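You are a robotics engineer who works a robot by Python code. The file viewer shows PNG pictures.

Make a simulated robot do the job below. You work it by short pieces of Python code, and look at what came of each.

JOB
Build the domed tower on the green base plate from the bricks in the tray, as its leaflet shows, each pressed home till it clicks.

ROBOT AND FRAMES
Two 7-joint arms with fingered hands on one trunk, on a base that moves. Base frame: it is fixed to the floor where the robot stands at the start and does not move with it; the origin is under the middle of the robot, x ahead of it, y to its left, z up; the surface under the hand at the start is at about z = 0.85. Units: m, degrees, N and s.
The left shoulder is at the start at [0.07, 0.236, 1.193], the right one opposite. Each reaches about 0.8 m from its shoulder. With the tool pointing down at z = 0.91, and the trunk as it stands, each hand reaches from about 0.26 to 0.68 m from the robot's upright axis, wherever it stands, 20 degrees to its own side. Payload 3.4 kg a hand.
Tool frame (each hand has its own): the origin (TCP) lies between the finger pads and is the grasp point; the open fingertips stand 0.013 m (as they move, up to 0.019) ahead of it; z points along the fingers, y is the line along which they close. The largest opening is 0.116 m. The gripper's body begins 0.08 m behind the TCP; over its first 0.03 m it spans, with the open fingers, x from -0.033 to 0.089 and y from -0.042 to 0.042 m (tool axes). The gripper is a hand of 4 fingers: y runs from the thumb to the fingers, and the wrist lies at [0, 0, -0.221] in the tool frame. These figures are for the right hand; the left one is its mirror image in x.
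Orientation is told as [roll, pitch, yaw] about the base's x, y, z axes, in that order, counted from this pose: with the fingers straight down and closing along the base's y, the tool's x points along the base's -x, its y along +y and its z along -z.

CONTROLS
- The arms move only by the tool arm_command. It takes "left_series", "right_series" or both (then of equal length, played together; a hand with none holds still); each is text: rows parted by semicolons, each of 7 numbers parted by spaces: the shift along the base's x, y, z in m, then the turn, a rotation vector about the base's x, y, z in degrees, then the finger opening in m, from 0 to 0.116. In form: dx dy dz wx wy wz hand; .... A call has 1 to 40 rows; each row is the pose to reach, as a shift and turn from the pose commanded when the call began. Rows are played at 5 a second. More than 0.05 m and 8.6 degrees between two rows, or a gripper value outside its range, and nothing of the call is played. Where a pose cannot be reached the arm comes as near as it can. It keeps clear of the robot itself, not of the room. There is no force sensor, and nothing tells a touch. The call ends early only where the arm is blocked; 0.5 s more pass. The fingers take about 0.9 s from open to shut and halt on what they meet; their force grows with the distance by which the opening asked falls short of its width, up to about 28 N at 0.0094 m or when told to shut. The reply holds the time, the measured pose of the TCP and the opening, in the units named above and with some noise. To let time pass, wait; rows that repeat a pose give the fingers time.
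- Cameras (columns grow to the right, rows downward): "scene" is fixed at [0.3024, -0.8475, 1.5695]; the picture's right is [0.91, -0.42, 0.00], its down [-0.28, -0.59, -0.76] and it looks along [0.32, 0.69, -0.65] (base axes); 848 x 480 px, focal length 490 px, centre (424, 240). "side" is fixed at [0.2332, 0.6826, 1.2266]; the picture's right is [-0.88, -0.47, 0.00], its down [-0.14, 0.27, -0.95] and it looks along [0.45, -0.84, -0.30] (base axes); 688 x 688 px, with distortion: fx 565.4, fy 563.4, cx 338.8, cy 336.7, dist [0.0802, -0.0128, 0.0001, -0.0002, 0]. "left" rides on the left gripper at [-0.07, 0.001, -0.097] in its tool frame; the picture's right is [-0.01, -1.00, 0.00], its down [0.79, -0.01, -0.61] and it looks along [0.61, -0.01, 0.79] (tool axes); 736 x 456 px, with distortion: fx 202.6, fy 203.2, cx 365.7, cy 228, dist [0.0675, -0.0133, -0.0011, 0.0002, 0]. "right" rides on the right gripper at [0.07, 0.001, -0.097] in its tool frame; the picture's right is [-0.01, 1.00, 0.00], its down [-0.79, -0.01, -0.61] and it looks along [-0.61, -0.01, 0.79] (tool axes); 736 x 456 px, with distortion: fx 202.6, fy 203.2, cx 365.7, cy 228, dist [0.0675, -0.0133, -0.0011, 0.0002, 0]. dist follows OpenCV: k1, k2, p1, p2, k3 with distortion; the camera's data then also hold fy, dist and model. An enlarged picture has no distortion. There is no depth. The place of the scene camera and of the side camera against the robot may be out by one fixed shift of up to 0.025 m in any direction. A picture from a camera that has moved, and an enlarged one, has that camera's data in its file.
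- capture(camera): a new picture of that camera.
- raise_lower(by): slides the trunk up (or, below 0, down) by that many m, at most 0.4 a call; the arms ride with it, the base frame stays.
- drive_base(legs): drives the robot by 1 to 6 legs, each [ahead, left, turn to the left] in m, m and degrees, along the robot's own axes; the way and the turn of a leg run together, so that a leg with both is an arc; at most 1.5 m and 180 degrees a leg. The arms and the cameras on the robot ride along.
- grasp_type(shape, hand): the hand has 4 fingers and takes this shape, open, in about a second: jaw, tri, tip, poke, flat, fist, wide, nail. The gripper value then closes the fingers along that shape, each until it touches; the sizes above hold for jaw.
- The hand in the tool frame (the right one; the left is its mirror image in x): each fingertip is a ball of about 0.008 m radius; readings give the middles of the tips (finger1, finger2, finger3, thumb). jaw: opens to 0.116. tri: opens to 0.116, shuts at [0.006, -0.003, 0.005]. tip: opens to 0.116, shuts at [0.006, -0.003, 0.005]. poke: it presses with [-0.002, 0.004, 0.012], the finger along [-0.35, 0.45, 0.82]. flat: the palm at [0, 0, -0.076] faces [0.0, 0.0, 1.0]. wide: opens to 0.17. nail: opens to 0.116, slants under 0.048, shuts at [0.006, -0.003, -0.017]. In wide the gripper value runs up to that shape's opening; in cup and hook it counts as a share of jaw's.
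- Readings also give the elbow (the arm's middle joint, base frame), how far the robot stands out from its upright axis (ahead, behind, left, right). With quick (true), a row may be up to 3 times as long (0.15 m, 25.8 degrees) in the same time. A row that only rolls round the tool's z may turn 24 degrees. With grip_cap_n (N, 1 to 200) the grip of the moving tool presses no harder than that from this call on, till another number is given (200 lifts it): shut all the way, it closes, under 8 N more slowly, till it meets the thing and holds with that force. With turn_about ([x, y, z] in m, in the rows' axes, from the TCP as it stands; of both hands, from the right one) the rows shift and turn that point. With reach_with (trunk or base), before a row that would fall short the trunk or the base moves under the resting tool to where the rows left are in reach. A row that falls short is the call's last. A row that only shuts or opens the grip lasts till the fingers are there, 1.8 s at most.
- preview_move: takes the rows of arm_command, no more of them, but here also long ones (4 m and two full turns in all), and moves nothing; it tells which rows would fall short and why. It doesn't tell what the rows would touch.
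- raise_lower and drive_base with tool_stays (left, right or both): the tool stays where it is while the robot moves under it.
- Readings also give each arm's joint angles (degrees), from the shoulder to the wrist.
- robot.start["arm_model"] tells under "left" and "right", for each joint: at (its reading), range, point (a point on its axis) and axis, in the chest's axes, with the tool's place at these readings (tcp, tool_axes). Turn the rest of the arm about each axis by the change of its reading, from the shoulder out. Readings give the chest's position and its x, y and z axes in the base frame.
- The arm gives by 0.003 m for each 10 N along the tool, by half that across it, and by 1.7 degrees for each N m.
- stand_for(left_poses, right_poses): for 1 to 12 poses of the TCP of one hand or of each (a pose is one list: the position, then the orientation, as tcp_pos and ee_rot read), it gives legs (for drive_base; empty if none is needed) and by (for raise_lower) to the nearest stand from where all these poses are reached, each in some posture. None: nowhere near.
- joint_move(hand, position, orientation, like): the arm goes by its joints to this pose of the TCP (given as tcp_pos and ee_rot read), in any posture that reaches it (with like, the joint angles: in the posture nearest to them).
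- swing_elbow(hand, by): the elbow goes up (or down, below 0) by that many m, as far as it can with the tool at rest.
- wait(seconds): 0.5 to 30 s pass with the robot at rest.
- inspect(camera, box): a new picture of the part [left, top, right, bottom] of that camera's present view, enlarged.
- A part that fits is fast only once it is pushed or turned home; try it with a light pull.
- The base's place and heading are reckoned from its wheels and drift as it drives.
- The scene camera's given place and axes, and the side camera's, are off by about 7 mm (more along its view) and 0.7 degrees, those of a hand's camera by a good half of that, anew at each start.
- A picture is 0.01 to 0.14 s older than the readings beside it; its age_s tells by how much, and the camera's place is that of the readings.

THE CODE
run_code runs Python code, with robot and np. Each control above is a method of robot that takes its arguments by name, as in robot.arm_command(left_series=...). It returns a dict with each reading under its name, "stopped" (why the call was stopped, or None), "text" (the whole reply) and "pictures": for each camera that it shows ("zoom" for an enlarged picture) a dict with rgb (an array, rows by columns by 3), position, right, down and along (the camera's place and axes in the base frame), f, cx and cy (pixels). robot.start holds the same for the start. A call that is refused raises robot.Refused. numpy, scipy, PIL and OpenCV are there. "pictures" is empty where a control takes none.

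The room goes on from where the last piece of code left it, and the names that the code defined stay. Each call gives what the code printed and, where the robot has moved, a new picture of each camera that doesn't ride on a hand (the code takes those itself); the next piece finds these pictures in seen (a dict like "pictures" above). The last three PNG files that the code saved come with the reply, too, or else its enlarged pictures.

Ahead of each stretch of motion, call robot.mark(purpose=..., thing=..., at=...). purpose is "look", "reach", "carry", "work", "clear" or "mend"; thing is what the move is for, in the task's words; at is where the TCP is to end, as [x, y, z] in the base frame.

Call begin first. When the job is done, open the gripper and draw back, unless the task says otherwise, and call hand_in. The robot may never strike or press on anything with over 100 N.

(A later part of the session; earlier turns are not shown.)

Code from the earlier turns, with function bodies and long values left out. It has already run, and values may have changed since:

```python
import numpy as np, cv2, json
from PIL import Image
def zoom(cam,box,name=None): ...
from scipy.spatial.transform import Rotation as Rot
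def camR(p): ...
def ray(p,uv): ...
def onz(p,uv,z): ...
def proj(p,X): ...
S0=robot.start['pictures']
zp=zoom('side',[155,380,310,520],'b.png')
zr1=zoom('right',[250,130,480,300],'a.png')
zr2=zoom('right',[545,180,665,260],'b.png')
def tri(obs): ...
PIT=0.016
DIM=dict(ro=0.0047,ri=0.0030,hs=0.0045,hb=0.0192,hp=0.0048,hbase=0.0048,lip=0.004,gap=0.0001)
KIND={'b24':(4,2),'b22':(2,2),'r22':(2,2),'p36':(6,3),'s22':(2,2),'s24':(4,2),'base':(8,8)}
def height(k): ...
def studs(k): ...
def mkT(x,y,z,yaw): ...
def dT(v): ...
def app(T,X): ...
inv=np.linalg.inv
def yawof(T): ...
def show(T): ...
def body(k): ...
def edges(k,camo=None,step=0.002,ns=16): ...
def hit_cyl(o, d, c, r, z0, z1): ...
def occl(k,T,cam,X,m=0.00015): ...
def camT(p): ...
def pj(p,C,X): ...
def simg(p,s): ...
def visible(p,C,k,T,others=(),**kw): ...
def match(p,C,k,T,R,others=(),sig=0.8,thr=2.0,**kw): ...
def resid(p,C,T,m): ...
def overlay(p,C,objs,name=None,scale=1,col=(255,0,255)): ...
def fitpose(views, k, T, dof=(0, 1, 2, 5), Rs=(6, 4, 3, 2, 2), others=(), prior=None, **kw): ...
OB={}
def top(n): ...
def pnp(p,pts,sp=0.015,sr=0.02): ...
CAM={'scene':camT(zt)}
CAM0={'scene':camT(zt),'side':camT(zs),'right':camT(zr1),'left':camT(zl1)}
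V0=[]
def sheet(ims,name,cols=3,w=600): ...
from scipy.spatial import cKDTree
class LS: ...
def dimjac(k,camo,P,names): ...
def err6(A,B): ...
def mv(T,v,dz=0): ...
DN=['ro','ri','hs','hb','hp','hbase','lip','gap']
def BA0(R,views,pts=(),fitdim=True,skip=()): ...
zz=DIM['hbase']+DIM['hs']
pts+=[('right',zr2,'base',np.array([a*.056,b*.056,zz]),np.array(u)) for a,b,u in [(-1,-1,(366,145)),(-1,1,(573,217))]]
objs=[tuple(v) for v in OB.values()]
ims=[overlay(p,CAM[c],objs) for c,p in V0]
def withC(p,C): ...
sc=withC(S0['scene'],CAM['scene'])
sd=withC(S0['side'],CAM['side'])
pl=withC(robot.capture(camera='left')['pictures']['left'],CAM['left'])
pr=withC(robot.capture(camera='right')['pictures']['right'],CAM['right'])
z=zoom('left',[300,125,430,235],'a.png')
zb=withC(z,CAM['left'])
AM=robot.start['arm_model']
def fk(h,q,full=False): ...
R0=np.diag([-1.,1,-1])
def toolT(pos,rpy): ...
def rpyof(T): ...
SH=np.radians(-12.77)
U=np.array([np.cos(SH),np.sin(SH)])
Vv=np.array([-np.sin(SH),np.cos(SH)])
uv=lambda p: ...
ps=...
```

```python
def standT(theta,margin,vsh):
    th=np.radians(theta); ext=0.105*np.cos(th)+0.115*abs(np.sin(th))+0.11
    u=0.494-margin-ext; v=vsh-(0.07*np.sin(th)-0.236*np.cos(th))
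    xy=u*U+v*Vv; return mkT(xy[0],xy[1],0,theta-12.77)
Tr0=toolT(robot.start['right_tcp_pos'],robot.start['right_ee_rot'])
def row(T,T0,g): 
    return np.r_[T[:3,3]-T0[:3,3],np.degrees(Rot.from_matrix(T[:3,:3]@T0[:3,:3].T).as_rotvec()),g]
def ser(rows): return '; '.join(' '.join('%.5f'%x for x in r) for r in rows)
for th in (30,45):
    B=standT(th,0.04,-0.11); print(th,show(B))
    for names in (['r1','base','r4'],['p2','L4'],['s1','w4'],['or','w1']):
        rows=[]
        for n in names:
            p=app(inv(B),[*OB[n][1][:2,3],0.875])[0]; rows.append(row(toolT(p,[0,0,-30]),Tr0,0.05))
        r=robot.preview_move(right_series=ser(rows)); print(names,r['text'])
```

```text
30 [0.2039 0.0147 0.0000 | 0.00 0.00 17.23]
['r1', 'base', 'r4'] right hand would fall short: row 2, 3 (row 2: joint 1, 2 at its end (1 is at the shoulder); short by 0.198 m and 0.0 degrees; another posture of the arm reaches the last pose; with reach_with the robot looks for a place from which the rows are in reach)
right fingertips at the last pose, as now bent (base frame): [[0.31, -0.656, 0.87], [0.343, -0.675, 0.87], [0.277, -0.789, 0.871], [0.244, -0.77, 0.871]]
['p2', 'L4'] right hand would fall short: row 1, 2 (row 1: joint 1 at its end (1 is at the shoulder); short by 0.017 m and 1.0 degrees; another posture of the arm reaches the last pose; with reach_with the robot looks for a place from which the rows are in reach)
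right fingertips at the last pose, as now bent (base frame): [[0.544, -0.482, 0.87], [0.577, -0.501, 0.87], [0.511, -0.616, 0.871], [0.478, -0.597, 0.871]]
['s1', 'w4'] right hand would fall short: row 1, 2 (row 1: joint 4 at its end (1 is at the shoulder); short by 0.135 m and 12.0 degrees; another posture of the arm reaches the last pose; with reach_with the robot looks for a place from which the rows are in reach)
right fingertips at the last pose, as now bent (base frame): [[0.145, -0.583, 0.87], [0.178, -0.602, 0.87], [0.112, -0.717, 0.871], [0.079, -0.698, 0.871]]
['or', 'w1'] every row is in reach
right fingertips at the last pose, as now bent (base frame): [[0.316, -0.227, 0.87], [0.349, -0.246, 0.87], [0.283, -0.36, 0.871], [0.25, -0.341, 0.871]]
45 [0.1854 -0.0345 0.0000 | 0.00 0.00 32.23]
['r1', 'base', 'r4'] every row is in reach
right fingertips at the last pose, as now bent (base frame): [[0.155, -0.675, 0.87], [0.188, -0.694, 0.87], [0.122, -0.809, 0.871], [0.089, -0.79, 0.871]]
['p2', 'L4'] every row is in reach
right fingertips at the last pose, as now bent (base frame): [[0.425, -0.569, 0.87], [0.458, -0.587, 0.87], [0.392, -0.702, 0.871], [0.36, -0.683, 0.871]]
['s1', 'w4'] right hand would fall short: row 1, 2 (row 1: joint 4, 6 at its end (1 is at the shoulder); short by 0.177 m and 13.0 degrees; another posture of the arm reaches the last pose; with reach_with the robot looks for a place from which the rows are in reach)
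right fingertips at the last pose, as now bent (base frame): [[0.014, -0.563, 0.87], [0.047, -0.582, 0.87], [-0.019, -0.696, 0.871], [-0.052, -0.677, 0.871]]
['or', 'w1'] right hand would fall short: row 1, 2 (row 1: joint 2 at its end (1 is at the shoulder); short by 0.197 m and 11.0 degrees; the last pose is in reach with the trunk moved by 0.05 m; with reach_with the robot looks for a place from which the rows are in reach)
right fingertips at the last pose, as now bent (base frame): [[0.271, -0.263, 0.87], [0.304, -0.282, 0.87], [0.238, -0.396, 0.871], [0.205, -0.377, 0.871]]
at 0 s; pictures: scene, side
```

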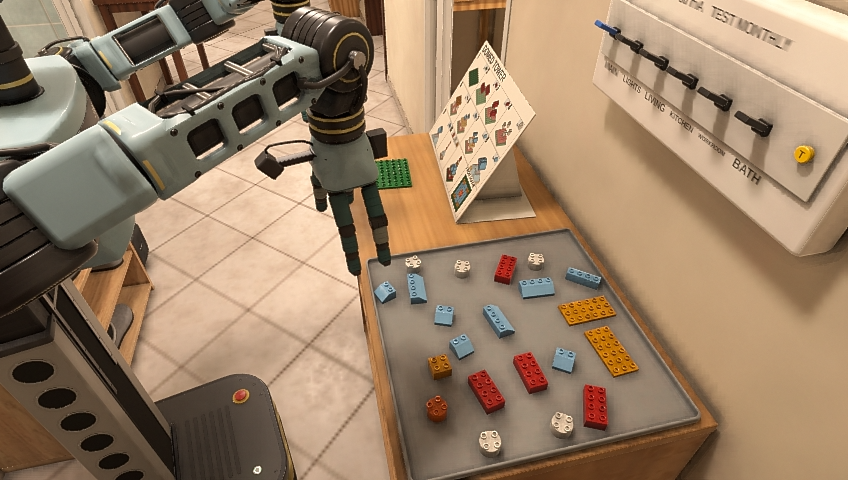

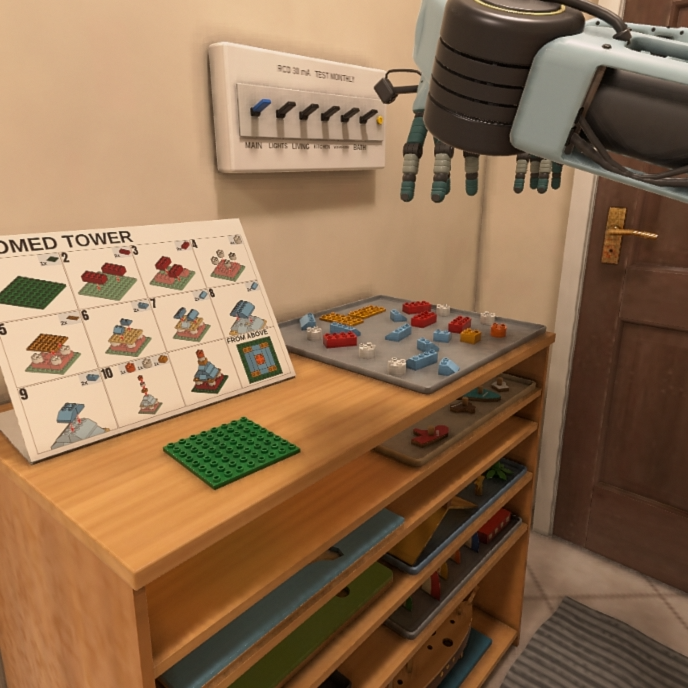

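```python
def rod(a,t):
    K=np.array([[0,-a[2],a[1]],[a[2],0,-a[0]],[-a[1],a[0],0]]); return np.eye(3)+np.sin(t)*K+(1-np.cos(t))*K@K
_A={h:(np.array(AM[h]['axis'])/np.linalg.norm(AM[h]['axis'],axis=1)[:,None],np.array(AM[h]['point']),np.array(AM[h]['at'])) for h in AM}
def fk(h,q,full=False):
    A,P,at=_A[h]; R=np.eye(3); t=np.zeros(3); pts=[];axs=[]
    for j in range(7):
        pts.append(R@P[j]+t); axs.append(R@A[j]); Rj=rod(A[j],np.radians(q[j]-at[j])); t=R@(P[j]-Rj@P[j])+t; R=R@Rj
    T=np.eye(4); T[:3,:3]=R@np.array(AM[h]['tool_axes']).T; T[:3,3]=R@np.array(AM[h]['tcp'])+t
    return (T,np.array(pts),np.array(axs)) if full else T
def ik(h,Tc,q0,it=60,pull=0.0):
    lo,hi=np.array(AM[h]['range']).T; q=np.array(q0,float); mid=(lo+hi)/2
    for i in range(it):
        T,p,a=fk(h,q,True); e=np.r_[Tc[:3,3]-T[:3,3],0.3*Rot.from_matrix(Tc[:3,:3]@T[:3,:3].T).as_rotvec()]
        J=np.r_[np.cross(a,T[:3,3]-p).T,0.3*a.T]; Jp=J.T@np.linalg.inv(J@J.T+1e-4*np.eye(6)); d=Jp@e
        if pull and i<it-8:
            x=(q-mid)/((hi-lo)/2); gr=-x**7/((hi-lo)/200); gr[6]=0; d+=pull*(np.eye(7)-Jp@J)@gr
        d*=min(1,0.25/(abs(d).max()+1e-9)); q=np.clip(q+np.degrees(d),lo,hi)
        if not pull and np.linalg.norm(e)<1e-5: break
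    return q,np.linalg.norm(e)
lo,hi=np.array(AM['right']['range']).T
for th,vs in ((35,-0.11),(45,-0.11)):
  B=standT(th,0.04,vs)
  for dz in (0,0.08,0.2):
    print('---',th,dz)
    for n,zz in [('base',.87),('base',1.05)]+[(n,.87) for n in ('r1','r2','r4','w4','p2','L4','s2','L1','s1','or')]:
        p=app(inv(B),[*OB[n][1][:2,3],zz])[0]-[0,0,1.193+dz]
        q,e=ik('right',toolT(p,[0,0,0]),[40,50,-30,80,-60,80,0],it=80,pull=0.3)
        el=fk('right',q,True)[1][3]
        print(n,q.round(0),round(e,3),'marg',np.minimum(q-lo,hi-q)[:6].min().round(0),'elbow',(app(B,el)[0]+[0,0,1.193+dz]).round(2))
```

```text
--- 35 0
base [ 81.  13. -96.  75. -96.  80. 153.] 0.0 marg 35.0 elbow [ 0.61 -0.12  1.15]
base [ 109.   12. -103.   76.  -69.   87.  151.] 0.0 marg 28.0 elbow [ 0.6  -0.12  1.28]
r1 [ 22.  82. -35. 100. -99.  79. 105.] 0.0 marg 36.0 elbow [ 0.49 -0.43  1.15]
r2 [  3. 131. -76. 109. -31.  27.  38.] 0.0 marg 16.0 elbow [ 0.43 -0.4   1.35]
r4 [-13. 103. -41.  54. -42.  59.  36.] 0.0 marg 44.0 elbow [ 0.48 -0.43  1.23]
w4 [  2. 127. -88.  97.  -8.  31.   8.] 0.0 marg 20.0 elbow [ 0.43 -0.41  1.34]
p2 [-66. 117.   1.  39. -21.  62.  39.] 0.041 marg 0.0 elbow [ 0.56 -0.37  1.22]
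L4 [ 66.  60. -69.  43. -98.  82.  71.] 0.0 marg 33.0 elbow [ 0.57 -0.34  1.14]
s2 [ 17. 126. -63. 134. -88.  38. 108.] 0.0 marg 10.0 elbow [ 0.41 -0.42  1.33]
L1 [ -4. 125. -39. 143. -99.  37. 136.] 0.0 marg 1.0 elbow [ 0.46 -0.4   1.34]
s1 [ 15. 123. -59. 144.  65. -45. -35.] 0.121 marg 0.0 elbow [ 0.42 -0.42  1.32]
or [  2. 137. -89. 121. -10.  17.  10.] 0.0 marg 10.0 elbow [ 0.42 -0.39  1.37]
--- 35 0.08
base [  70.    9.  -94.   66. -106.   75.  149.] 0.0 marg 32.0 elbow [ 0.59 -0.11  1.18]
base [  97.   14. -100.   79.  -82.   83.  154.] 0.0 marg 32.0 elbow [ 0.61 -0.12  1.3 ]
r1 [  23.   75.  -45.   92. -105.   70.  103.] 0.0 marg 45.0 elbow [ 0.5  -0.41  1.2 ]
r2 [-14. 118. -68. 101. -19.  17.  29.] 0.0 marg 29.0 elbow [ 0.48 -0.41  1.37]
r4 [ -6.  79. -19.  41. -78.  66.  39.] 0.0 marg 39.0 elbow [ 0.47 -0.43  1.21]
w4 [ -4. 113. -85.  89.  -2.  25.   4.] 0.0 marg 34.0 elbow [ 0.45 -0.43  1.36]
p2 [-66. 119.   1.  36.  -5.  56.  32.] 0.197 marg 0.0 elbow [ 0.56 -0.36  1.3 ]
L4 [ 61.  47. -66.  20. -99.  73.  60.] 0.0 marg 18.0 elbow [ 0.59 -0.29  1.19]
s2 [-44. 138. -35. 125.  -5.  -3.  42.] 0.0 marg 9.0 elbow [ 0.56 -0.32  1.4 ]
L1 [-26. 110. -27. 134.  60. -39. -32.] 0.0 marg 10.0 elbow [ 0.5  -0.41  1.34]
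s1 [-22. 106. -37. 143.  43. -45. -19.] 0.0 marg 1.0 elbow [ 0.49 -0.42  1.32]
or [ -2. 120. -88. 113.  -3.   8.   4.] 0.0 marg 27.0 elbow [ 0.45 -0.42  1.39]
--- 35 0.2
base [  56.   -6.  -93.   33. -111.   62.  135.] 0.0 marg 17.0 elbow [ 0.53 -0.06  1.24]
base [ 78.  12. -96.  73. -99.  79. 153.] 0.0 marg 35.0 elbow [ 0.61 -0.12  1.33]
r1 [  27.   61.  -59.   71. -109.   57.   98.] 0.0 marg 55.0 elbow [ 0.51 -0.37  1.26]
r2 [-17.  92. -58.  81. -53.  18.  53.] 0.0 marg 49.0 elbow [ 0.46 -0.44  1.37]
r4 [  17.   57.  -19.   16. -101.   62.   28.] 0.041 marg 14.0 elbow [ 0.5  -0.37  1.25]
w4 [ -9.  89. -78.  67.  -9.  23.   8.] 0.0 marg 57.0 elbow [ 0.45 -0.44  1.36]
p2 [  29.   53.  -29.   23. -110.   64.   43.] 0.058 marg 21.0 elbow [ 0.53 -0.35  1.25]
L4 [  51.   36.  -52.    8. -108.   61.   55.] 0.049 marg 6.0 elbow [ 0.58 -0.25  1.26]
s2 [-66. 120.  -7. 106.  34. -10.  -3.] 0.101 marg 0.0 elbow [ 0.56 -0.36  1.42]
L1 [  -9.   76.  -46.  112. -134.   50.  134.] 0.0 marg 30.0 elbow [ 0.45 -0.43  1.3 ]
s1 [ -15.   76.  -49.  120. -147.   50.  147.] 0.0 marg 17.0 elbow [ 0.44 -0.43  1.3 ]
or [-12.  96. -78.  93.  -2.   3.   3.] 0.0 marg 51.0 elbow [ 0.46 -0.44  1.39]
--- 45 0
base [ 81.  22. -95.  78. -97.  80. 147.] 0.0 marg 35.0 elbow [ 0.63 -0.12  1.15]
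base [ 109.   22. -104.   79.  -71.   87.  145.] 0.0 marg 28.0 elbow [ 0.62 -0.13  1.28]
r1 [ -7. 111. -29. 106. -75.  51.  96.] 0.0 marg 36.0 elbow [ 0.54 -0.4   1.28]
r2 [  2. 134. -90. 113.  -8.  21.   7.] 0.0 marg 13.0 elbow [ 0.48 -0.38  1.36]
r4 [ -4. 111. -74.  62. -15.  50.  15.] 0.0 marg 36.0 elbow [ 0.52 -0.41  1.26]
w4 [   3.  128. -103.  100.   14.   30.  -21.] 0.0 marg 19.0 elbow [ 0.48 -0.4   1.34]
p2 [-16.  98. -28.  51. -52.  63.  41.] 0.0 marg 49.0 elbow [ 0.54 -0.41  1.21]
L4 [ 42.  74. -46.  55. -98.  82.  67.] 0.0 marg 33.0 elbow [ 0.57 -0.37  1.14]
s2 [-12. 143. -60. 138. -56.   7.  79.] 0.0 marg 4.0 elbow [ 0.51 -0.32  1.39]
L1 [-26. 147. -39. 144.  31.  -4.  13.] 0.031 marg 0.0 elbow [ 0.55 -0.27  1.38]
s1 [ 26. 132. -75. 144.  62. -42. -42.] 0.177 marg 0.0 elbow [ 0.43 -0.42  1.34]
or [   5.  138. -104.  123.   17.   15.  -26.] 0.0 marg 9.0 elbow [ 0.46 -0.38  1.38]
--- 45 0.08
base [  69.   18.  -92.   69. -106.   75.  143.] 0.0 marg 40.0 elbow [ 0.61 -0.11  1.18]
base [  97.   23. -100.   82.  -83.   84.  148.] 0.0 marg 31.0 elbow [ 0.63 -0.13  1.3 ]
r1 [-32.  93.  -4.  98. -93.  55.  99.] 0.0 marg 34.0 elbow [ 0.54 -0.41  1.27]
r2 [ -2. 119. -88. 105.  -1.  14.   2.] 0.0 marg 28.0 elbow [ 0.51 -0.41  1.38]
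r4 [ -8.  96. -67.  51. -21.  47.  17.] 0.0 marg 49.0 elbow [ 0.52 -0.42  1.28]
w4 [   5.  114. -105.   92.   21.   23.  -26.] 0.0 marg 33.0 elbow [ 0.49 -0.43  1.36]
p2 [  8.  75. -24.  36. -86.  69.  40.] 0.0 marg 34.0 elbow [ 0.54 -0.4   1.2 ]
L4 [ 41.  65. -48.  42. -99.  73.  61.] 0.0 marg 40.0 elbow [ 0.58 -0.34  1.18]
s2 [-34. 130. -48. 129.   6.  -6.  20.] 0.0 marg 15.0 elbow [ 0.57 -0.33  1.4 ]
L1 [-23. 117. -39. 137.  51. -30. -24.] 0.0 marg 7.0 elbow [ 0.55 -0.38  1.36]
s1 [-20. 110. -47. 144.  34. -41. -12.] 0.021 marg 0.0 elbow [ 0.54 -0.4   1.34]
or [  17.  123. -111.  115.    7.    6.  -18.] 0.0 marg 24.0 elbow [ 0.46 -0.43  1.39]
--- 45 0.2
base [  56.    4.  -91.   39. -110.   62.  130.] 0.0 marg 27.0 elbow [ 0.56 -0.07  1.24]
base [ 77.  21. -94.  76. -99.  79. 146.] 0.0 marg 36.0 elbow [ 0.62 -0.12  1.33]
r1 [   9.   68.  -44.   77. -107.   53.   93.] 0.0 marg 57.0 elbow [ 0.53 -0.39  1.28]
r2 [ -9.  94. -81.  85.  -3.   9.   3.] 0.0 marg 53.0 elbow [ 0.52 -0.43  1.39]
r4 [ -4.  64. -26.  20. -71.  56.  19.] 0.025 marg 18.0 elbow [ 0.51 -0.39  1.26]
w4 [-10.  89. -93.  71.  36.  22. -34.] 0.0 marg 54.0 elbow [ 0.51 -0.43  1.36]
p2 [  17.   57.  -19.   20. -103.   63.   31.] 0.047 marg 18.0 elbow [ 0.55 -0.35  1.25]
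L4 [  38.   48.  -39.   20. -109.   63.   51.] 0.033 marg 18.0 elbow [ 0.59 -0.28  1.25]
s2 [-25.  92. -46. 108.  51. -24. -47.] 0.0 marg 36.0 elbow [ 0.52 -0.42  1.38]
L1 [-66. 117.   1. 118.  25. -25.   5.] 0.138 marg 0.0 elbow [ 0.6  -0.33  1.42]
s1 [-66. 121.   1. 128.  10. -36.  23.] 0.191 marg 0.0 elbow [ 0.61 -0.32  1.43]
or [  60.  103. -147.   95.   25.    1.  -36.] 0.045 marg 0.0 elbow [ 0.47 -0.45  1.4 ]
at 0 s; pictures: none, as the robot has not moved
```

```python
Tl0=toolT(robot.start['left_tcp_pos'],robot.start['left_ee_rot'])
def prev(B,seq,dz=0):
    rows=[]
    for p,yaw in seq:
        T=inv(B)@toolT(p,[0,0,yaw]); T[2,3]-=dz; rows.append(row(T,Tr0,0.05))
    return robot.preview_move(right_series=ser(rows))['text'].split('\n')[0]
PB=np.r_[OB['base'][1][:2,3],0.88]
def at(n,z=0.875): return np.r_[OB[n][1][:2,3],z]
mid=np.r_[0.72*U-0.08*Vv,0.93]
for th in (35,42):
  B=standT(th,0.035,-0.11); print(th,show(B))
  for dz in (0,0.06):
    for n,yaw in (('r2',-90),('r4',-128),('w4',-60),('p2',-100),('L4',-54),('s3',-85),('r1',-136)):
        print(th,dz,n,prev(B,[(at('r1',0.93),-45),(at('r1'),-45),(mid,-45),(PB,-18),(mid,-45),(at(n),yaw),(mid,-45),(PB,-18)],dz)[:150])
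for p in ([0.2,0.33,0.68],[0.22,0.33,0.75]):
    print(robot.preview_move(left_series=ser([row(toolT(p,[0,0,30]),Tl0,0.116)]))['text'])
```

```text
35 [0.2017 -0.0014 0.0000 | 0.00 0.00 22.23]
35 0 r2 right hand would fall short: row 4, 5, 8 (row 4: joint 1, 2 at its end (1 is at the shoulder); short by 0.148 m and 10.0 degrees; another posture of t
35 0 r4 right hand would fall short: row 4, 5, 8 (row 4: joint 1, 2 at its end (1 is at the shoulder); short by 0.148 m and 10.0 degrees; another posture of t
35 0 w4 right hand would fall short: row 4, 5, 8 (row 4: joint 1, 2 at its end (1 is at the shoulder); short by 0.148 m and 10.0 degrees; another posture of t
35 0 p2 right hand would fall short: row 4, 5, 8 (row 4: joint 1, 2 at its end (1 is at the shoulder); short by 0.148 m and 10.0 degrees; another posture of t
35 0 L4 right hand would fall short: row 4, 5, 6, 8 (row 4: joint 1, 2 at its end (1 is at the shoulder); short by 0.148 m and 10.0 degrees; another posture o
35 0 s3 right hand would fall short: row 4, 5, 8 (row 4: joint 1, 2 at its end (1 is at the shoulder); short by 0.148 m and 10.0 degrees; another posture of t
35 0 r1 right hand would fall short: row 4, 5, 8 (row 4: joint 1, 2 at its end (1 is at the shoulder); short by 0.148 m and 10.0 degrees; another posture of t
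35 0.06 r2 right hand would fall short: row 4, 5, 8 (row 4: joint 1, 2 at its end (1 is at the shoulder); short by 0.188 m and 12.0 degrees; another posture of t
35 0.06 r4 right hand would fall short: row 4, 5, 8 (row 4: joint 1, 2 at its end (1 is at the shoulder); short by 0.188 m and 12.0 degrees; another posture of t
35 0.06 w4 right hand would fall short: row 4, 5, 8 (row 4: joint 1, 2 at its end (1 is at the shoulder); short by 0.188 m and 12.0 degrees; another posture of t
35 0.06 p2 right hand would fall short: row 4, 5, 8 (row 4: joint 1, 2 at its end (1 is at the shoulder); short by 0.188 m and 12.0 degrees; another posture of t
35 0.06 L4 right hand would fall short: row 4, 5, 6, 8 (row 4: joint 1, 2 at its end (1 is at the shoulder); short by 0.188 m and 12.0 degrees; another posture o
35 0.06 s3 right hand would fall short: row 4, 5, 8 (row 4: joint 1, 2 at its end (1 is at the shoulder); short by 0.188 m and 12.0 degrees; another posture of t
35 0.06 r1 right hand would fall short: row 4, 5, 8 (row 4: joint 1, 2 at its end (1 is at the shoulder); short by 0.188 m and 12.0 degrees; another posture of t
42 [0.1933 -0.0248 0.0000 | 0.00 0.00 29.23]
42 0 r2 every row is in reach
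42 0 r4 every row is in reach
42 0 w4 every row is in reach
42 0 p2 every row is in reach
42 0 L4 every row is in reach
42 0 s3 every row is in reach
42 0 r1 every row is in reach
42 0.06 r2 every row is in reach
42 0.06 r4 every row is in reach
42 0.06 w4 every row is in reach
42 0.06 p2 every row is in reach
42 0.06 L4 every row is in reach
42 0.06 s3 every row is in reach
42 0.06 r1 every row is in reach
every row is in reach
left fingertips at the last pose, as now bent (base frame): [[0.183, 0.398, 0.675], [0.15, 0.379, 0.675], [0.216, 0.265, 0.675], [0.249, 0.284, 0.675]]
every row is in reach
left fingertips at the last pose, as now bent (base frame): [[0.203, 0.398, 0.745], [0.17, 0.379, 0.745], [0.236, 0.265, 0.745], [0.269, 0.284, 0.745]]
at 0 s; pictures: scene, side
```

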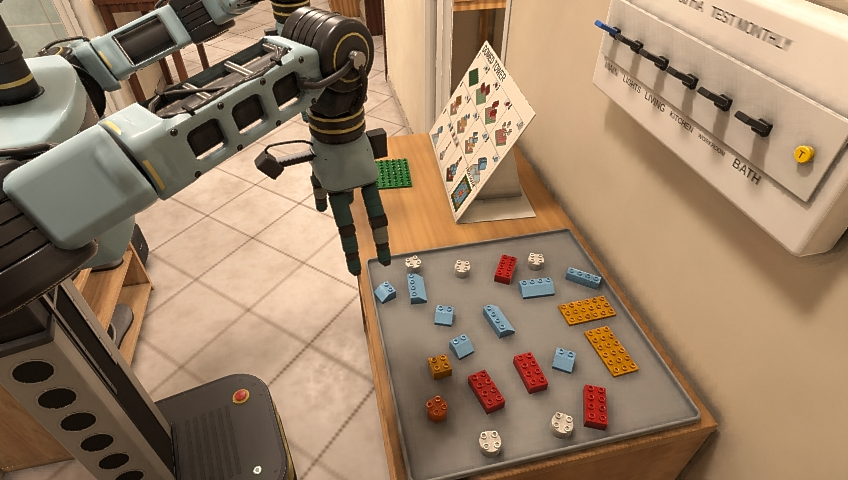

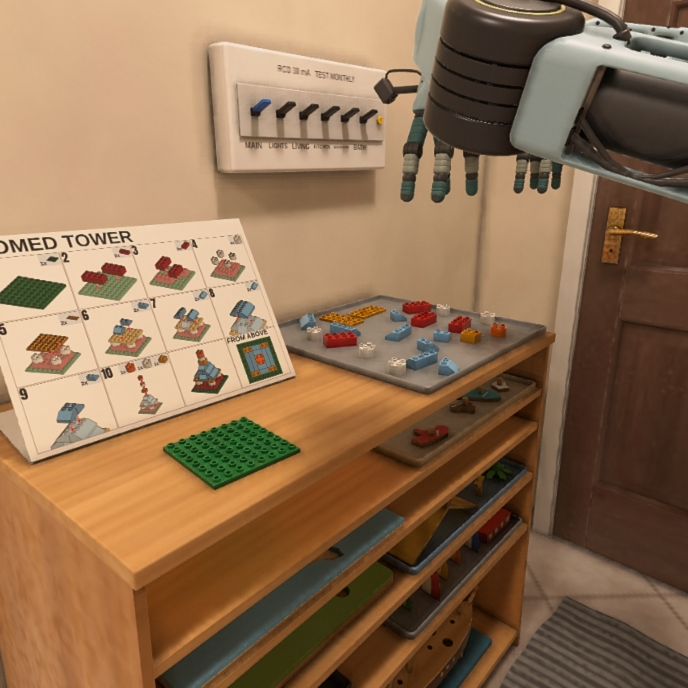

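```python
robot.mark(purpose='reach',thing='stand by the tray and base plate',at=[0.732,-0.151,1.172])
r=robot.drive_base(legs=[[0.183,-0.0735,29.2]]); print(r['text']); LAST=r
p=robot.capture(camera='right')['pictures']['right']; Image.fromarray(p['rgb']).save('a.png')
p=robot.capture(camera='left')['pictures']['left']; Image.fromarray(p['rgb']).save('b.png')
```

```text
t: 2.3
left_tcp_pos: [0.6009, 0.1877, 1.1798]
left_ee_rot: [0.0, 0.2, 28.8]
left_finger_gap: 0.116
left_shape: jaw
left_fingertips: [[-0.019, 0.0659, 0.0046], [0.0197, 0.0661, 0.0061], [0.0192, -0.0656, 0.0049], [-0.0188, -0.0661, 0.0055]]
left_joint angles: [105.3, 7.3, -70.8, 72.7, -80.9, 114.3, -20.1]
left_elbow: [0.3727, 0.3476, 1.2754]
right_tcp_pos: [0.7364, -0.1558, 1.1711]
right_ee_rot: [0.1, 0.2, 29.0]
right_finger_gap: 0.116
right_shape: jaw
right_fingertips: [[0.0188, 0.0666, 0.0056], [-0.0193, 0.0658, 0.0051], [-0.0196, -0.0663, 0.0049], [0.0191, -0.0654, 0.0042]]
right_joint angles: [-11.4, 119.8, 29.1, 100.2, 121.9, -98.8, -66.7]
right_elbow: [0.5289, -0.3758, 1.3321]
trunk travel left (down, up): [-0.7, 0.24]
robot x, y, heading: [0.1968, -0.028, 28.9]
stands out: [0.554, 0.263, 0.314, 0.542]
chest position: [0.2016, -0.0254, 1.1936]
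chest axes: [[0.8761, 0.4821, -0.0036], [-0.4821, 0.8761, 0.0015], [0.0039, 0.0004, 1.0]]
at 2 s; pictures: scene, side, a.png, b.png
```

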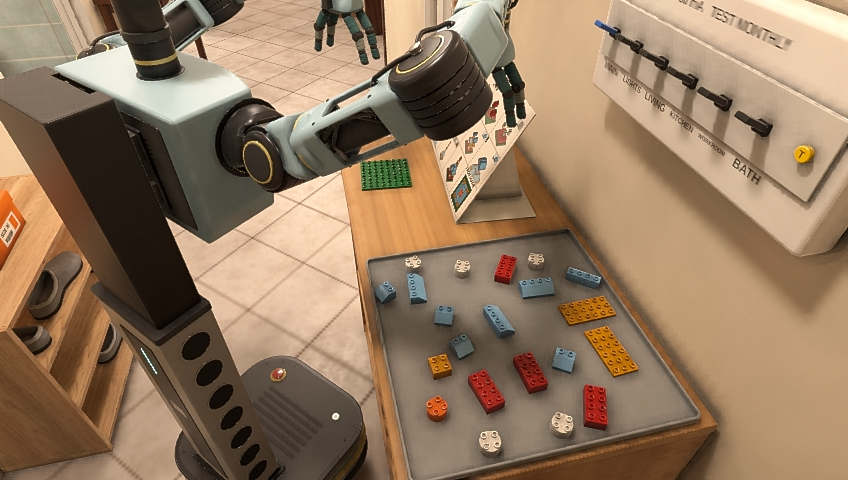

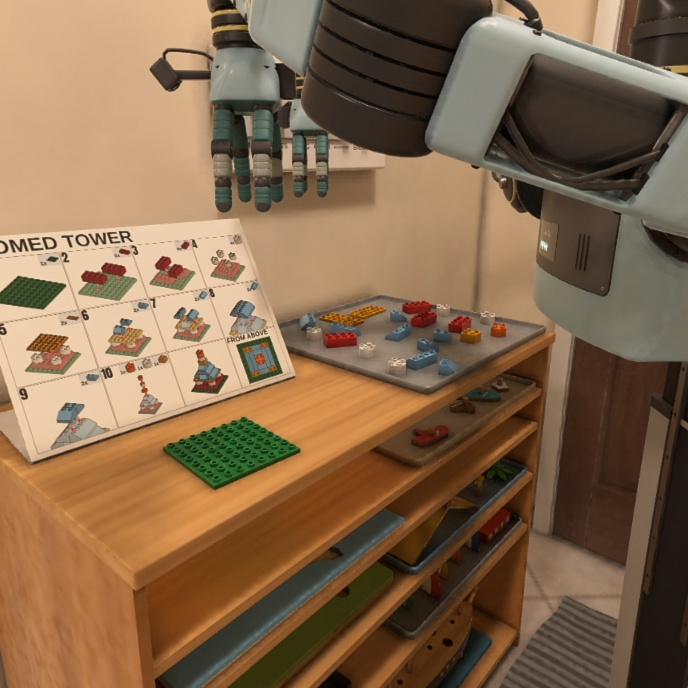

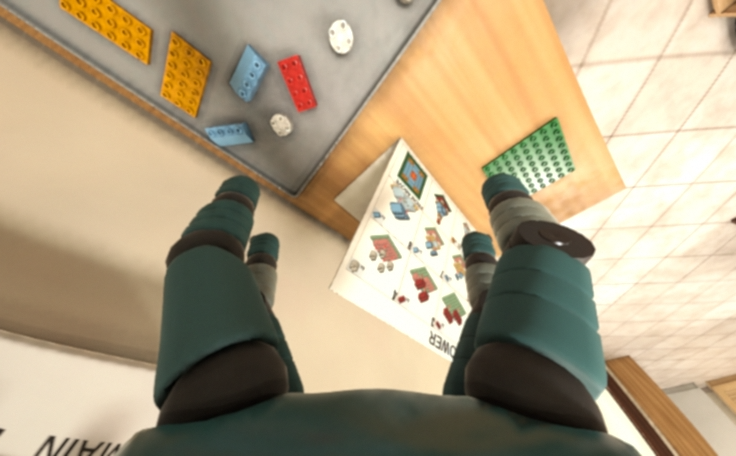

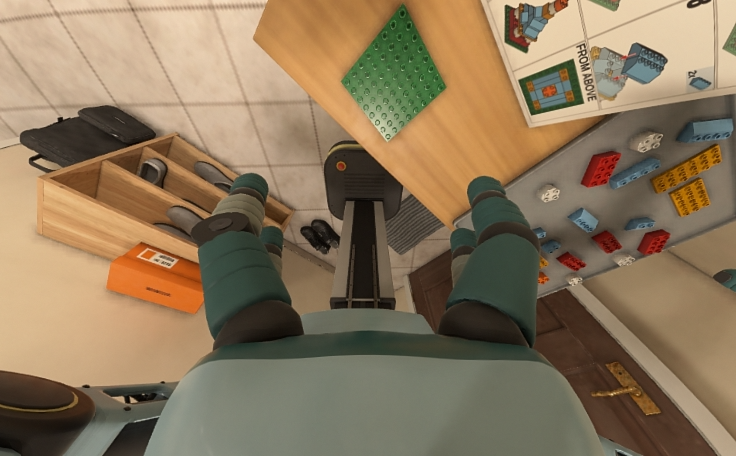

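```python
SIZE={'scene':(848,480),'side':(688,688),'left':(736,456),'right':(736,456)}
FULL={'scene':S0['scene'],'side':S0['side'],'left':pl,'right':pr}
def corners(k,T,top=True):
    nx,ny=KIND[k]; return app(T,[[a*nx*PIT/2,b*ny*PIT/2,z] for a in(-1,1) for b in(-1,1) for z in(0,height(k)+DIM['hs'])])
def zoomon(cam,C,X,pad=6,name=None):
    W,H=SIZE[cam]; c=(X-C[:3,3])@C[:3,:3]
    if (c[:,2]<0.02).any() or (np.hypot(c[:,0],c[:,1])/c[:,2]).min()>2: return None
    u=pj(FULL[cam],C,X); a=u.min(0)-pad; b=u.max(0)+pad; m=(a+b)/2
    if not(0<m[0]<W and 0<m[1]<H): return None
    s=min(1,max((b-a)[0]/W,(b-a)[1]/H,1/6)); h=np.array([W,H])*s/2; m=np.clip(m,h,np.array([W,H])-h)
    return zoom(cam,[np.floor(m[0]-h[0]),np.floor(m[1]-h[1]),min(W,np.ceil(m[0]+h[0])),min(H,np.ceil(m[1]+h[1]))],name)
def fitcam(pics,C,objs,Rs=(6,4,3,2,2),occ=(),prior=(0.01,0.02),dof=6,**kw):
    C0=C.copy(); allo=list(objs)+list(occ)
    for R in Rs:
        ls=LS(); ls.var('c',6); M=[]
        for p in pics:
            for i,(k,T) in enumerate(objs):
                c=app(inv(C),T[:3,3])[0]
                if c[2]<0.02 or np.hypot(c[0],c[1])/c[2]>2.2: continue
                u=pj(p,C,corners(k,T))
                if u[:,0].max()<0 or u[:,1].max()<0 or u[:,0].min()>p['rgb'].shape[1] or u[:,1].min()>p['rgb'].shape[0]: continue
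                m=match(p,C,k,T,R,[o for j,o in enumerate(allo) if j!=i and np.linalg.norm(o[1][:3,3]-T[:3,3])<0.16],sig=max(.8,R/5),**kw)
                if m is None or len(m['P'])<8: continue
                M.append((p,T,m)); ls.add(lambda v,p=p,T=T,m=m:resid(p,C@dT(v),T,m),['c'],c=max(.5,R/5),w=0.5)
        ls.add(lambda v:err6(C0,C@dT(v))/np.repeat(prior,3),['c']); ls.solve(3); C=C@dT(ls.x['c'])
    rr=np.concatenate([resid(p,C,T,m)/m['w'] for p,T,m in M])
    return C,dict(n=len(rr),med=round(float(np.median(abs(rr))),2),sd=(ls.sd['c']*[1e3,1e3,1e3,57,57,57]).round(2))
def tool(r,h='right'): return toolT(r[h+'_tcp_pos'],r[h+'_ee_rot'])
objs=[tuple(v) for v in OB.values()]
HE=[(camT(zr1),CAM['right'].copy(),0)]
NV={}
for c in ('right','left'):
    f=robot.capture(camera=c)['pictures'][c]; Cg=camT(f)@inv(CAM0[c])@CAM[c]
    C,i=fitcam([f],Cg,objs,Rs=(5,4,3,2,2,2)); print(c,err6(Cg,C),i)
    Z=[zoomon(c,C,corners(*OB[n])) for n in (['base','r1','L4','p1','p2','w2'] if c=='right' else ['base','r1','L4','r4','s2','w2'])]; Z=[z for z in Z if z is not None]
    C,i=fitcam(Z,C,objs,Rs=(8,5,3,2,2)); print(c,err6(Cg,C),i); NV[c]=(Z,C,camT(f))
    sheet([overlay(z,C,objs) for z in Z],c+'.png')
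print('nominal mount',show(inv(tool(LAST))@NV['right'][2]), show(inv(Tr0)@CAM0['right']))
```

```text
right [ 0.0064  0.0007  0.0023  0.0032 -0.0101  0.0035] {'n': 4671, 'med': 0.76, 'sd': array([0.71, 1.57, 0.83, 0.25, 0.07, 0.05])}
right [ 0.0039  0.0027  0.0042  0.011  -0.0047  0.0049] {'n': 4938, 'med': 0.63, 'sd': array([0.14, 0.29, 0.15, 0.05, 0.01, 0.01])}
left [-0.0036  0.0029  0.0007  0.0038  0.0011 -0.0017] {'n': 8212, 'med': 0.52, 'sd': array([0.37, 0.56, 0.51, 0.06, 0.04, 0.04])}
left [-0.0032  0.0018  0.0009  0.0035 -0.     -0.0017] {'n': 8411, 'med': 0.23, 'sd': array([0.06, 0.09, 0.09, 0.01, 0.01, 0.01])}
nominal mount [0.0693 0.0017 -0.0983 | -37.35 0.01 90.62] [0.0700 0.0017 -0.0981 | -37.40 -0.02 90.47]
at 2 s; pictures: right.png, left.png
```

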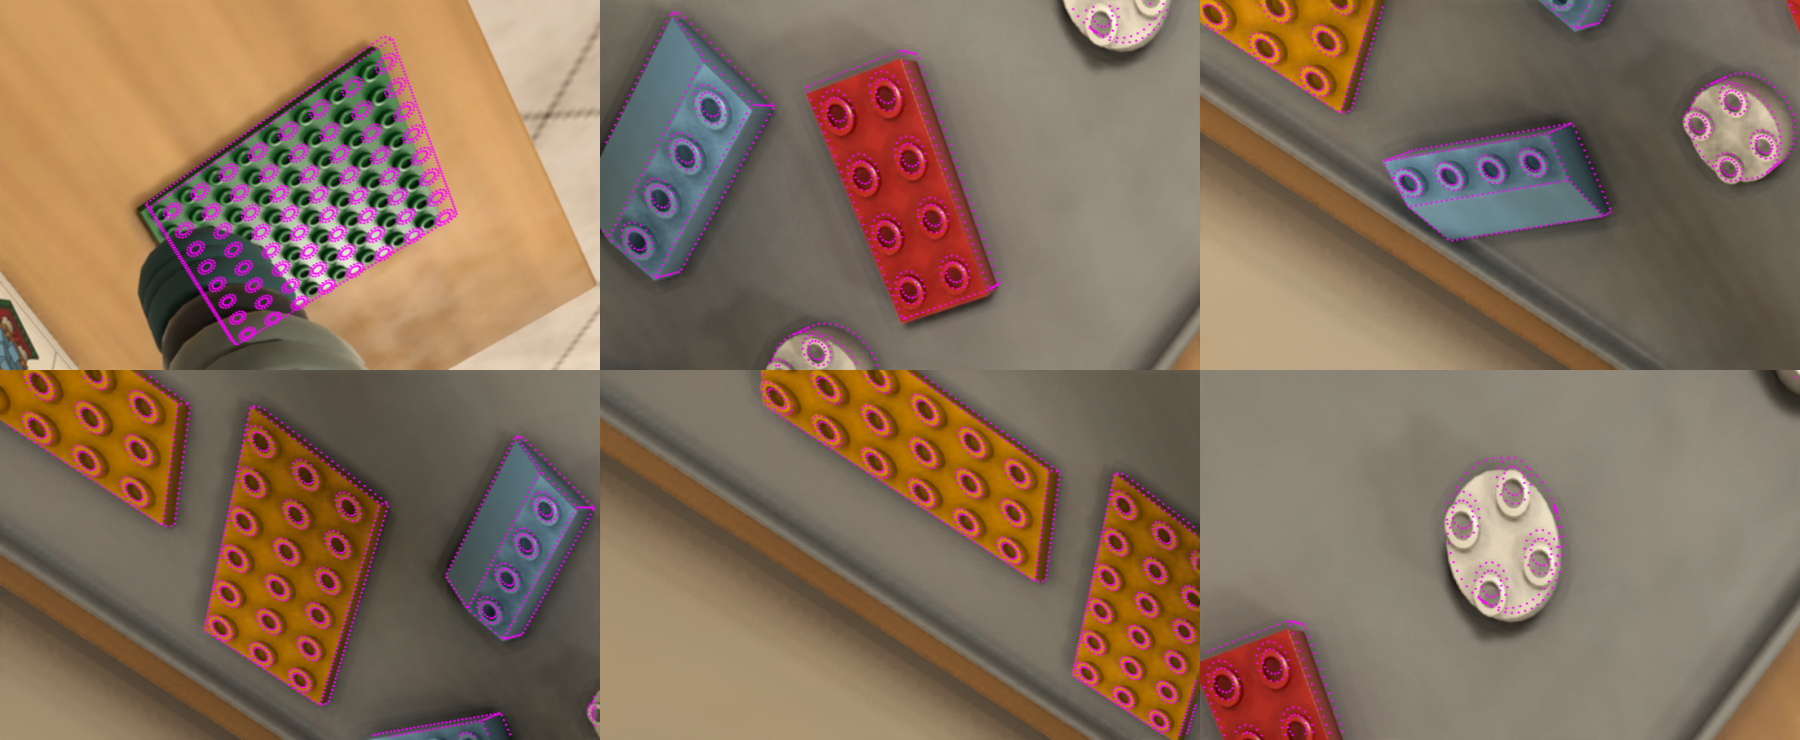

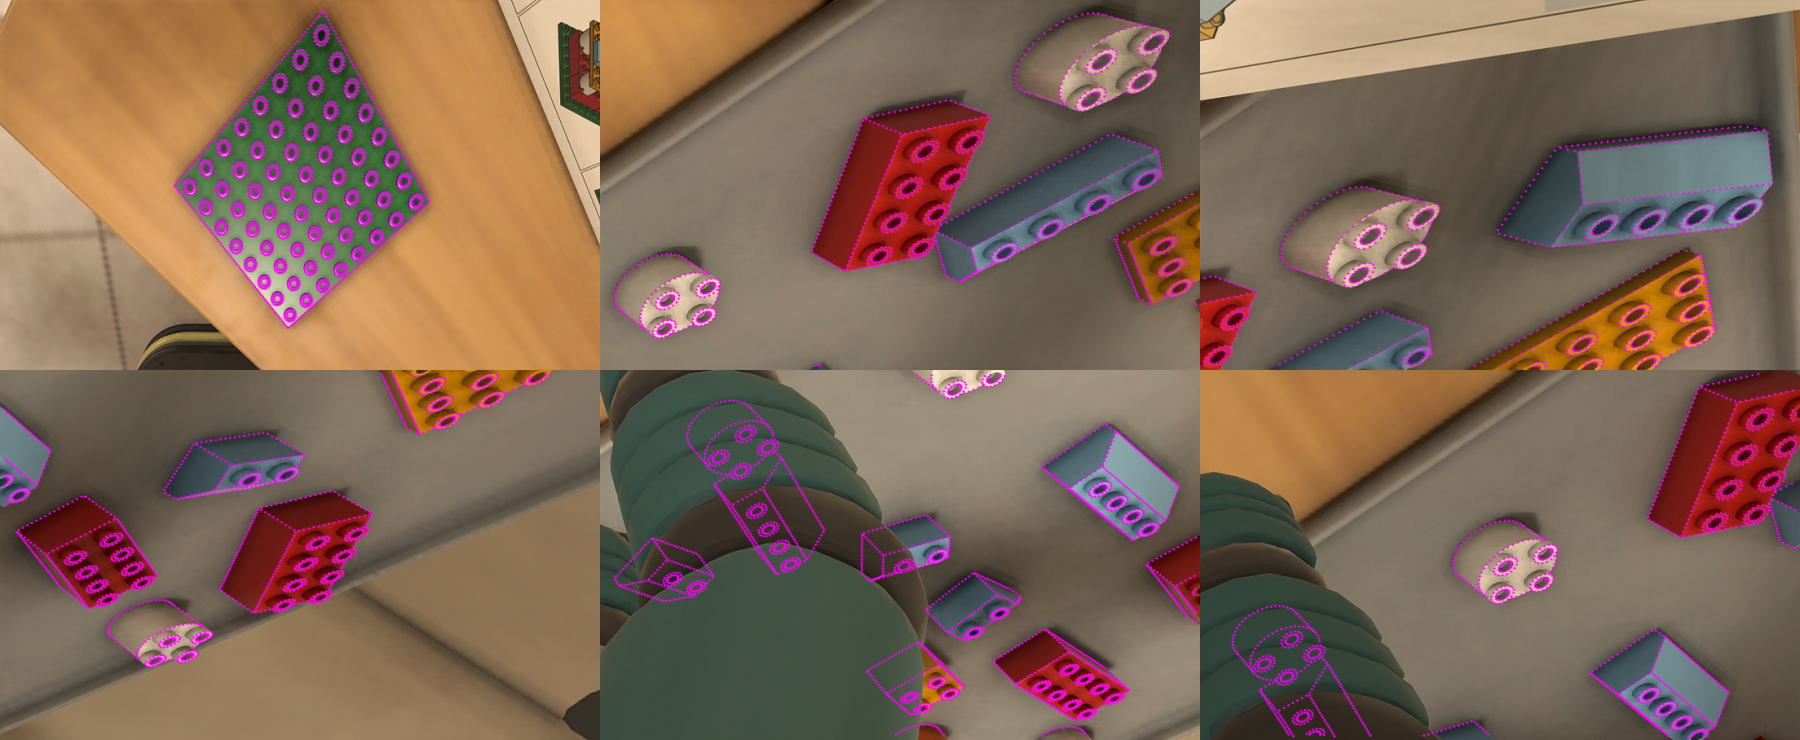

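```python
Z,C,Cn=NV['right']
Wl=NV['left'][1]@inv(inv(CAM0['left'])@CAM['left'])@inv(NV['left'][2]); print('W from left',show(Wl))
Cg=Wl@Cn@inv(CAM0['right'])@CAM['right']
tray=[tuple(v) for n,v in OB.items() if n!='base']
C,i=fitcam(Z,Cg,tray,Rs=(16,12,8,5,3,2)); print(err6(Cg,C),i)
C,i=fitcam(Z,C,objs,Rs=(6,4,3,2,2)); print(err6(Cg,C),i)
sheet([overlay(z,C,objs) for z in Z],'right.png'); NV['right']=(Z,C,Cn)
```

```text
W from left [0.0002 0.0043 -0.0018 | 0.15 -0.14 0.07]
[ 0.001  -0.0001 -0.001   0.0033  0.0001  0.0002] {'n': 4693, 'med': 0.24, 'sd': array([0.18, 0.28, 0.18, 0.04, 0.02, 0.02])}
[ 0.0009 -0.     -0.0011  0.0033  0.0004  0.0003] {'n': 6620, 'med': 0.31, 'sd': array([0.09, 0.22, 0.12, 0.04, 0.01, 0.01])}
at 2 s; pictures: right.png
```

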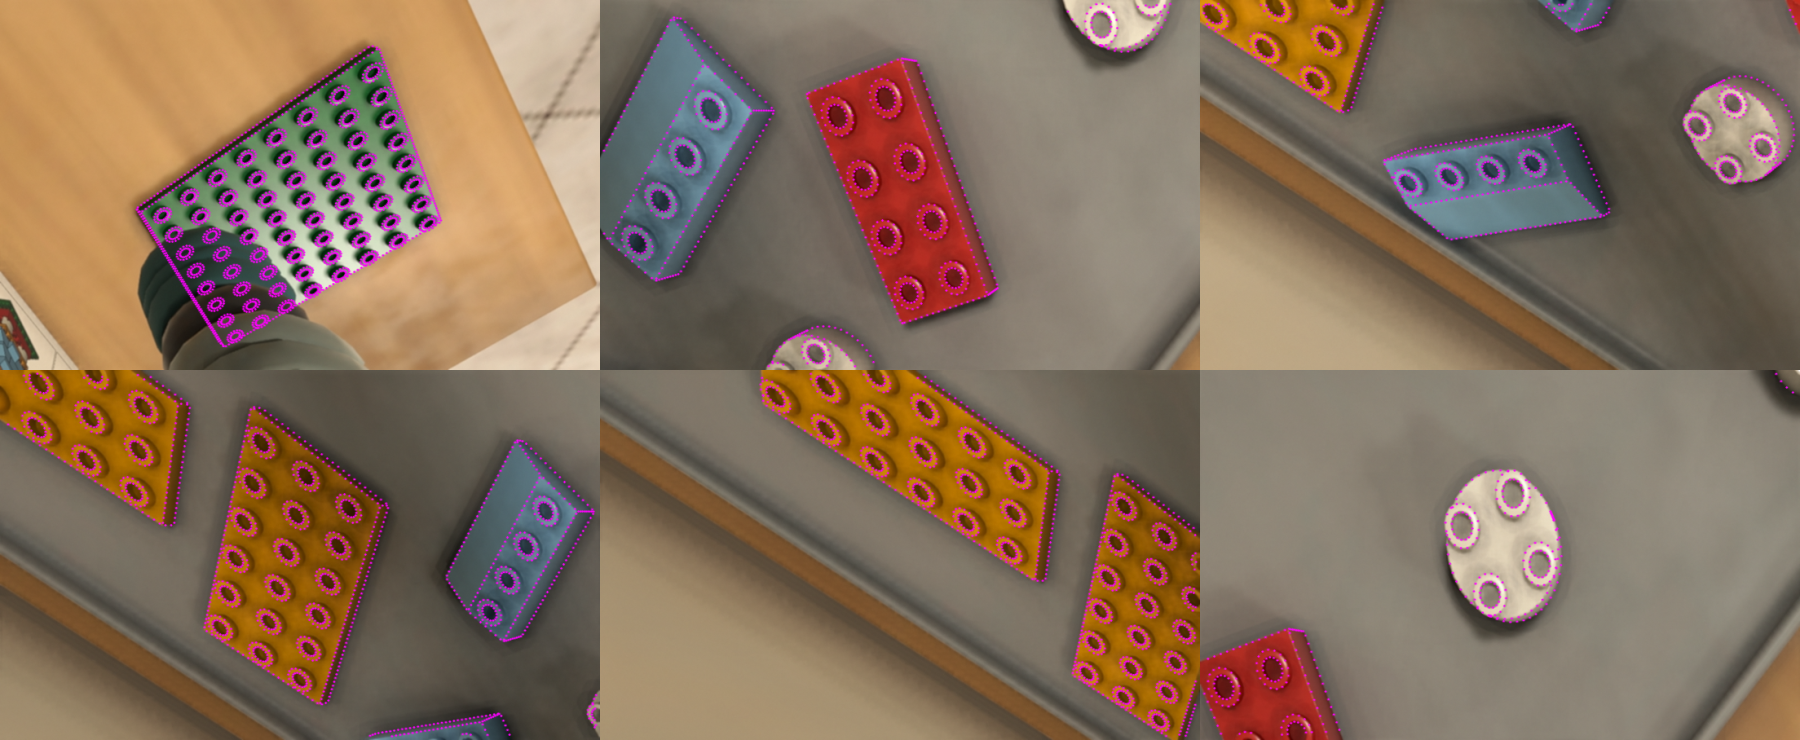

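```python
XN=inv(tool(LAST))@NV['right'][2]; XN2=inv(Tr0)@CAM0['right']; XN=XN@dT(err6(XN,XN2)/2); print(show(XN))
XM=XN@inv(CAM0['right'])@CAM['right']   # estimated true mount
Tt=NV['right'][1]@inv(XM); print('tool in map',show(Tt),'reading',show(tool(LAST)))
tips=app(Tt,LAST['right_fingertips'])
def drawballs(z,C,X,rad=0.008,im=None,col=(255,0,255)):
    im=z['rgb'].copy() if im is None else im
    for x in np.atleast_2d(X):
        v=x-C[:3,3]; d=np.linalg.norm(v); v=v/d; a=np.cross(v,[0.3,0.2,1]); a/=np.linalg.norm(a); b=np.cross(v,a)
        t=np.linspace(0,2*np.pi,40)[:,None]
        for u in pj(z,C,x+rad*(np.cos(t)*a+np.sin(t)*b)):
            if abs(u).max()<5000: cv2.circle(im,(int(u[0]*16),int(u[1]*16)),14,col,-1,cv2.LINE_AA,4)
    return im
FZ={}
for c in ('side','scene'):
    z=zoomon(c,CAM[c],np.r_[tips,tips+[0,0,0.07]],pad=12); FZ[c]=z
    Image.fromarray(cv2.resize(drawballs(z,CAM[c],tips),None,fx=1.5,fy=1.5)).save(c+'.png')
zA=zoom('right',[180,160,330,300]); zB=zoom('right',[420,160,570,300])
sheet([drawballs(z,NV['right'][1],tips) for z in (zA,zB)],'right.png',2,800)
```

```text
[0.0697 0.0017 -0.0982 | -37.38 -0.01 90.54]
tool in map [0.7328 -0.1531 1.1714 | 179.79 -0.22 -151.00] reading [0.7364 -0.1558 1.1711 | 179.90 -0.20 -151.00]
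at 2 s; pictures: side.png, scene.png, right.png
```

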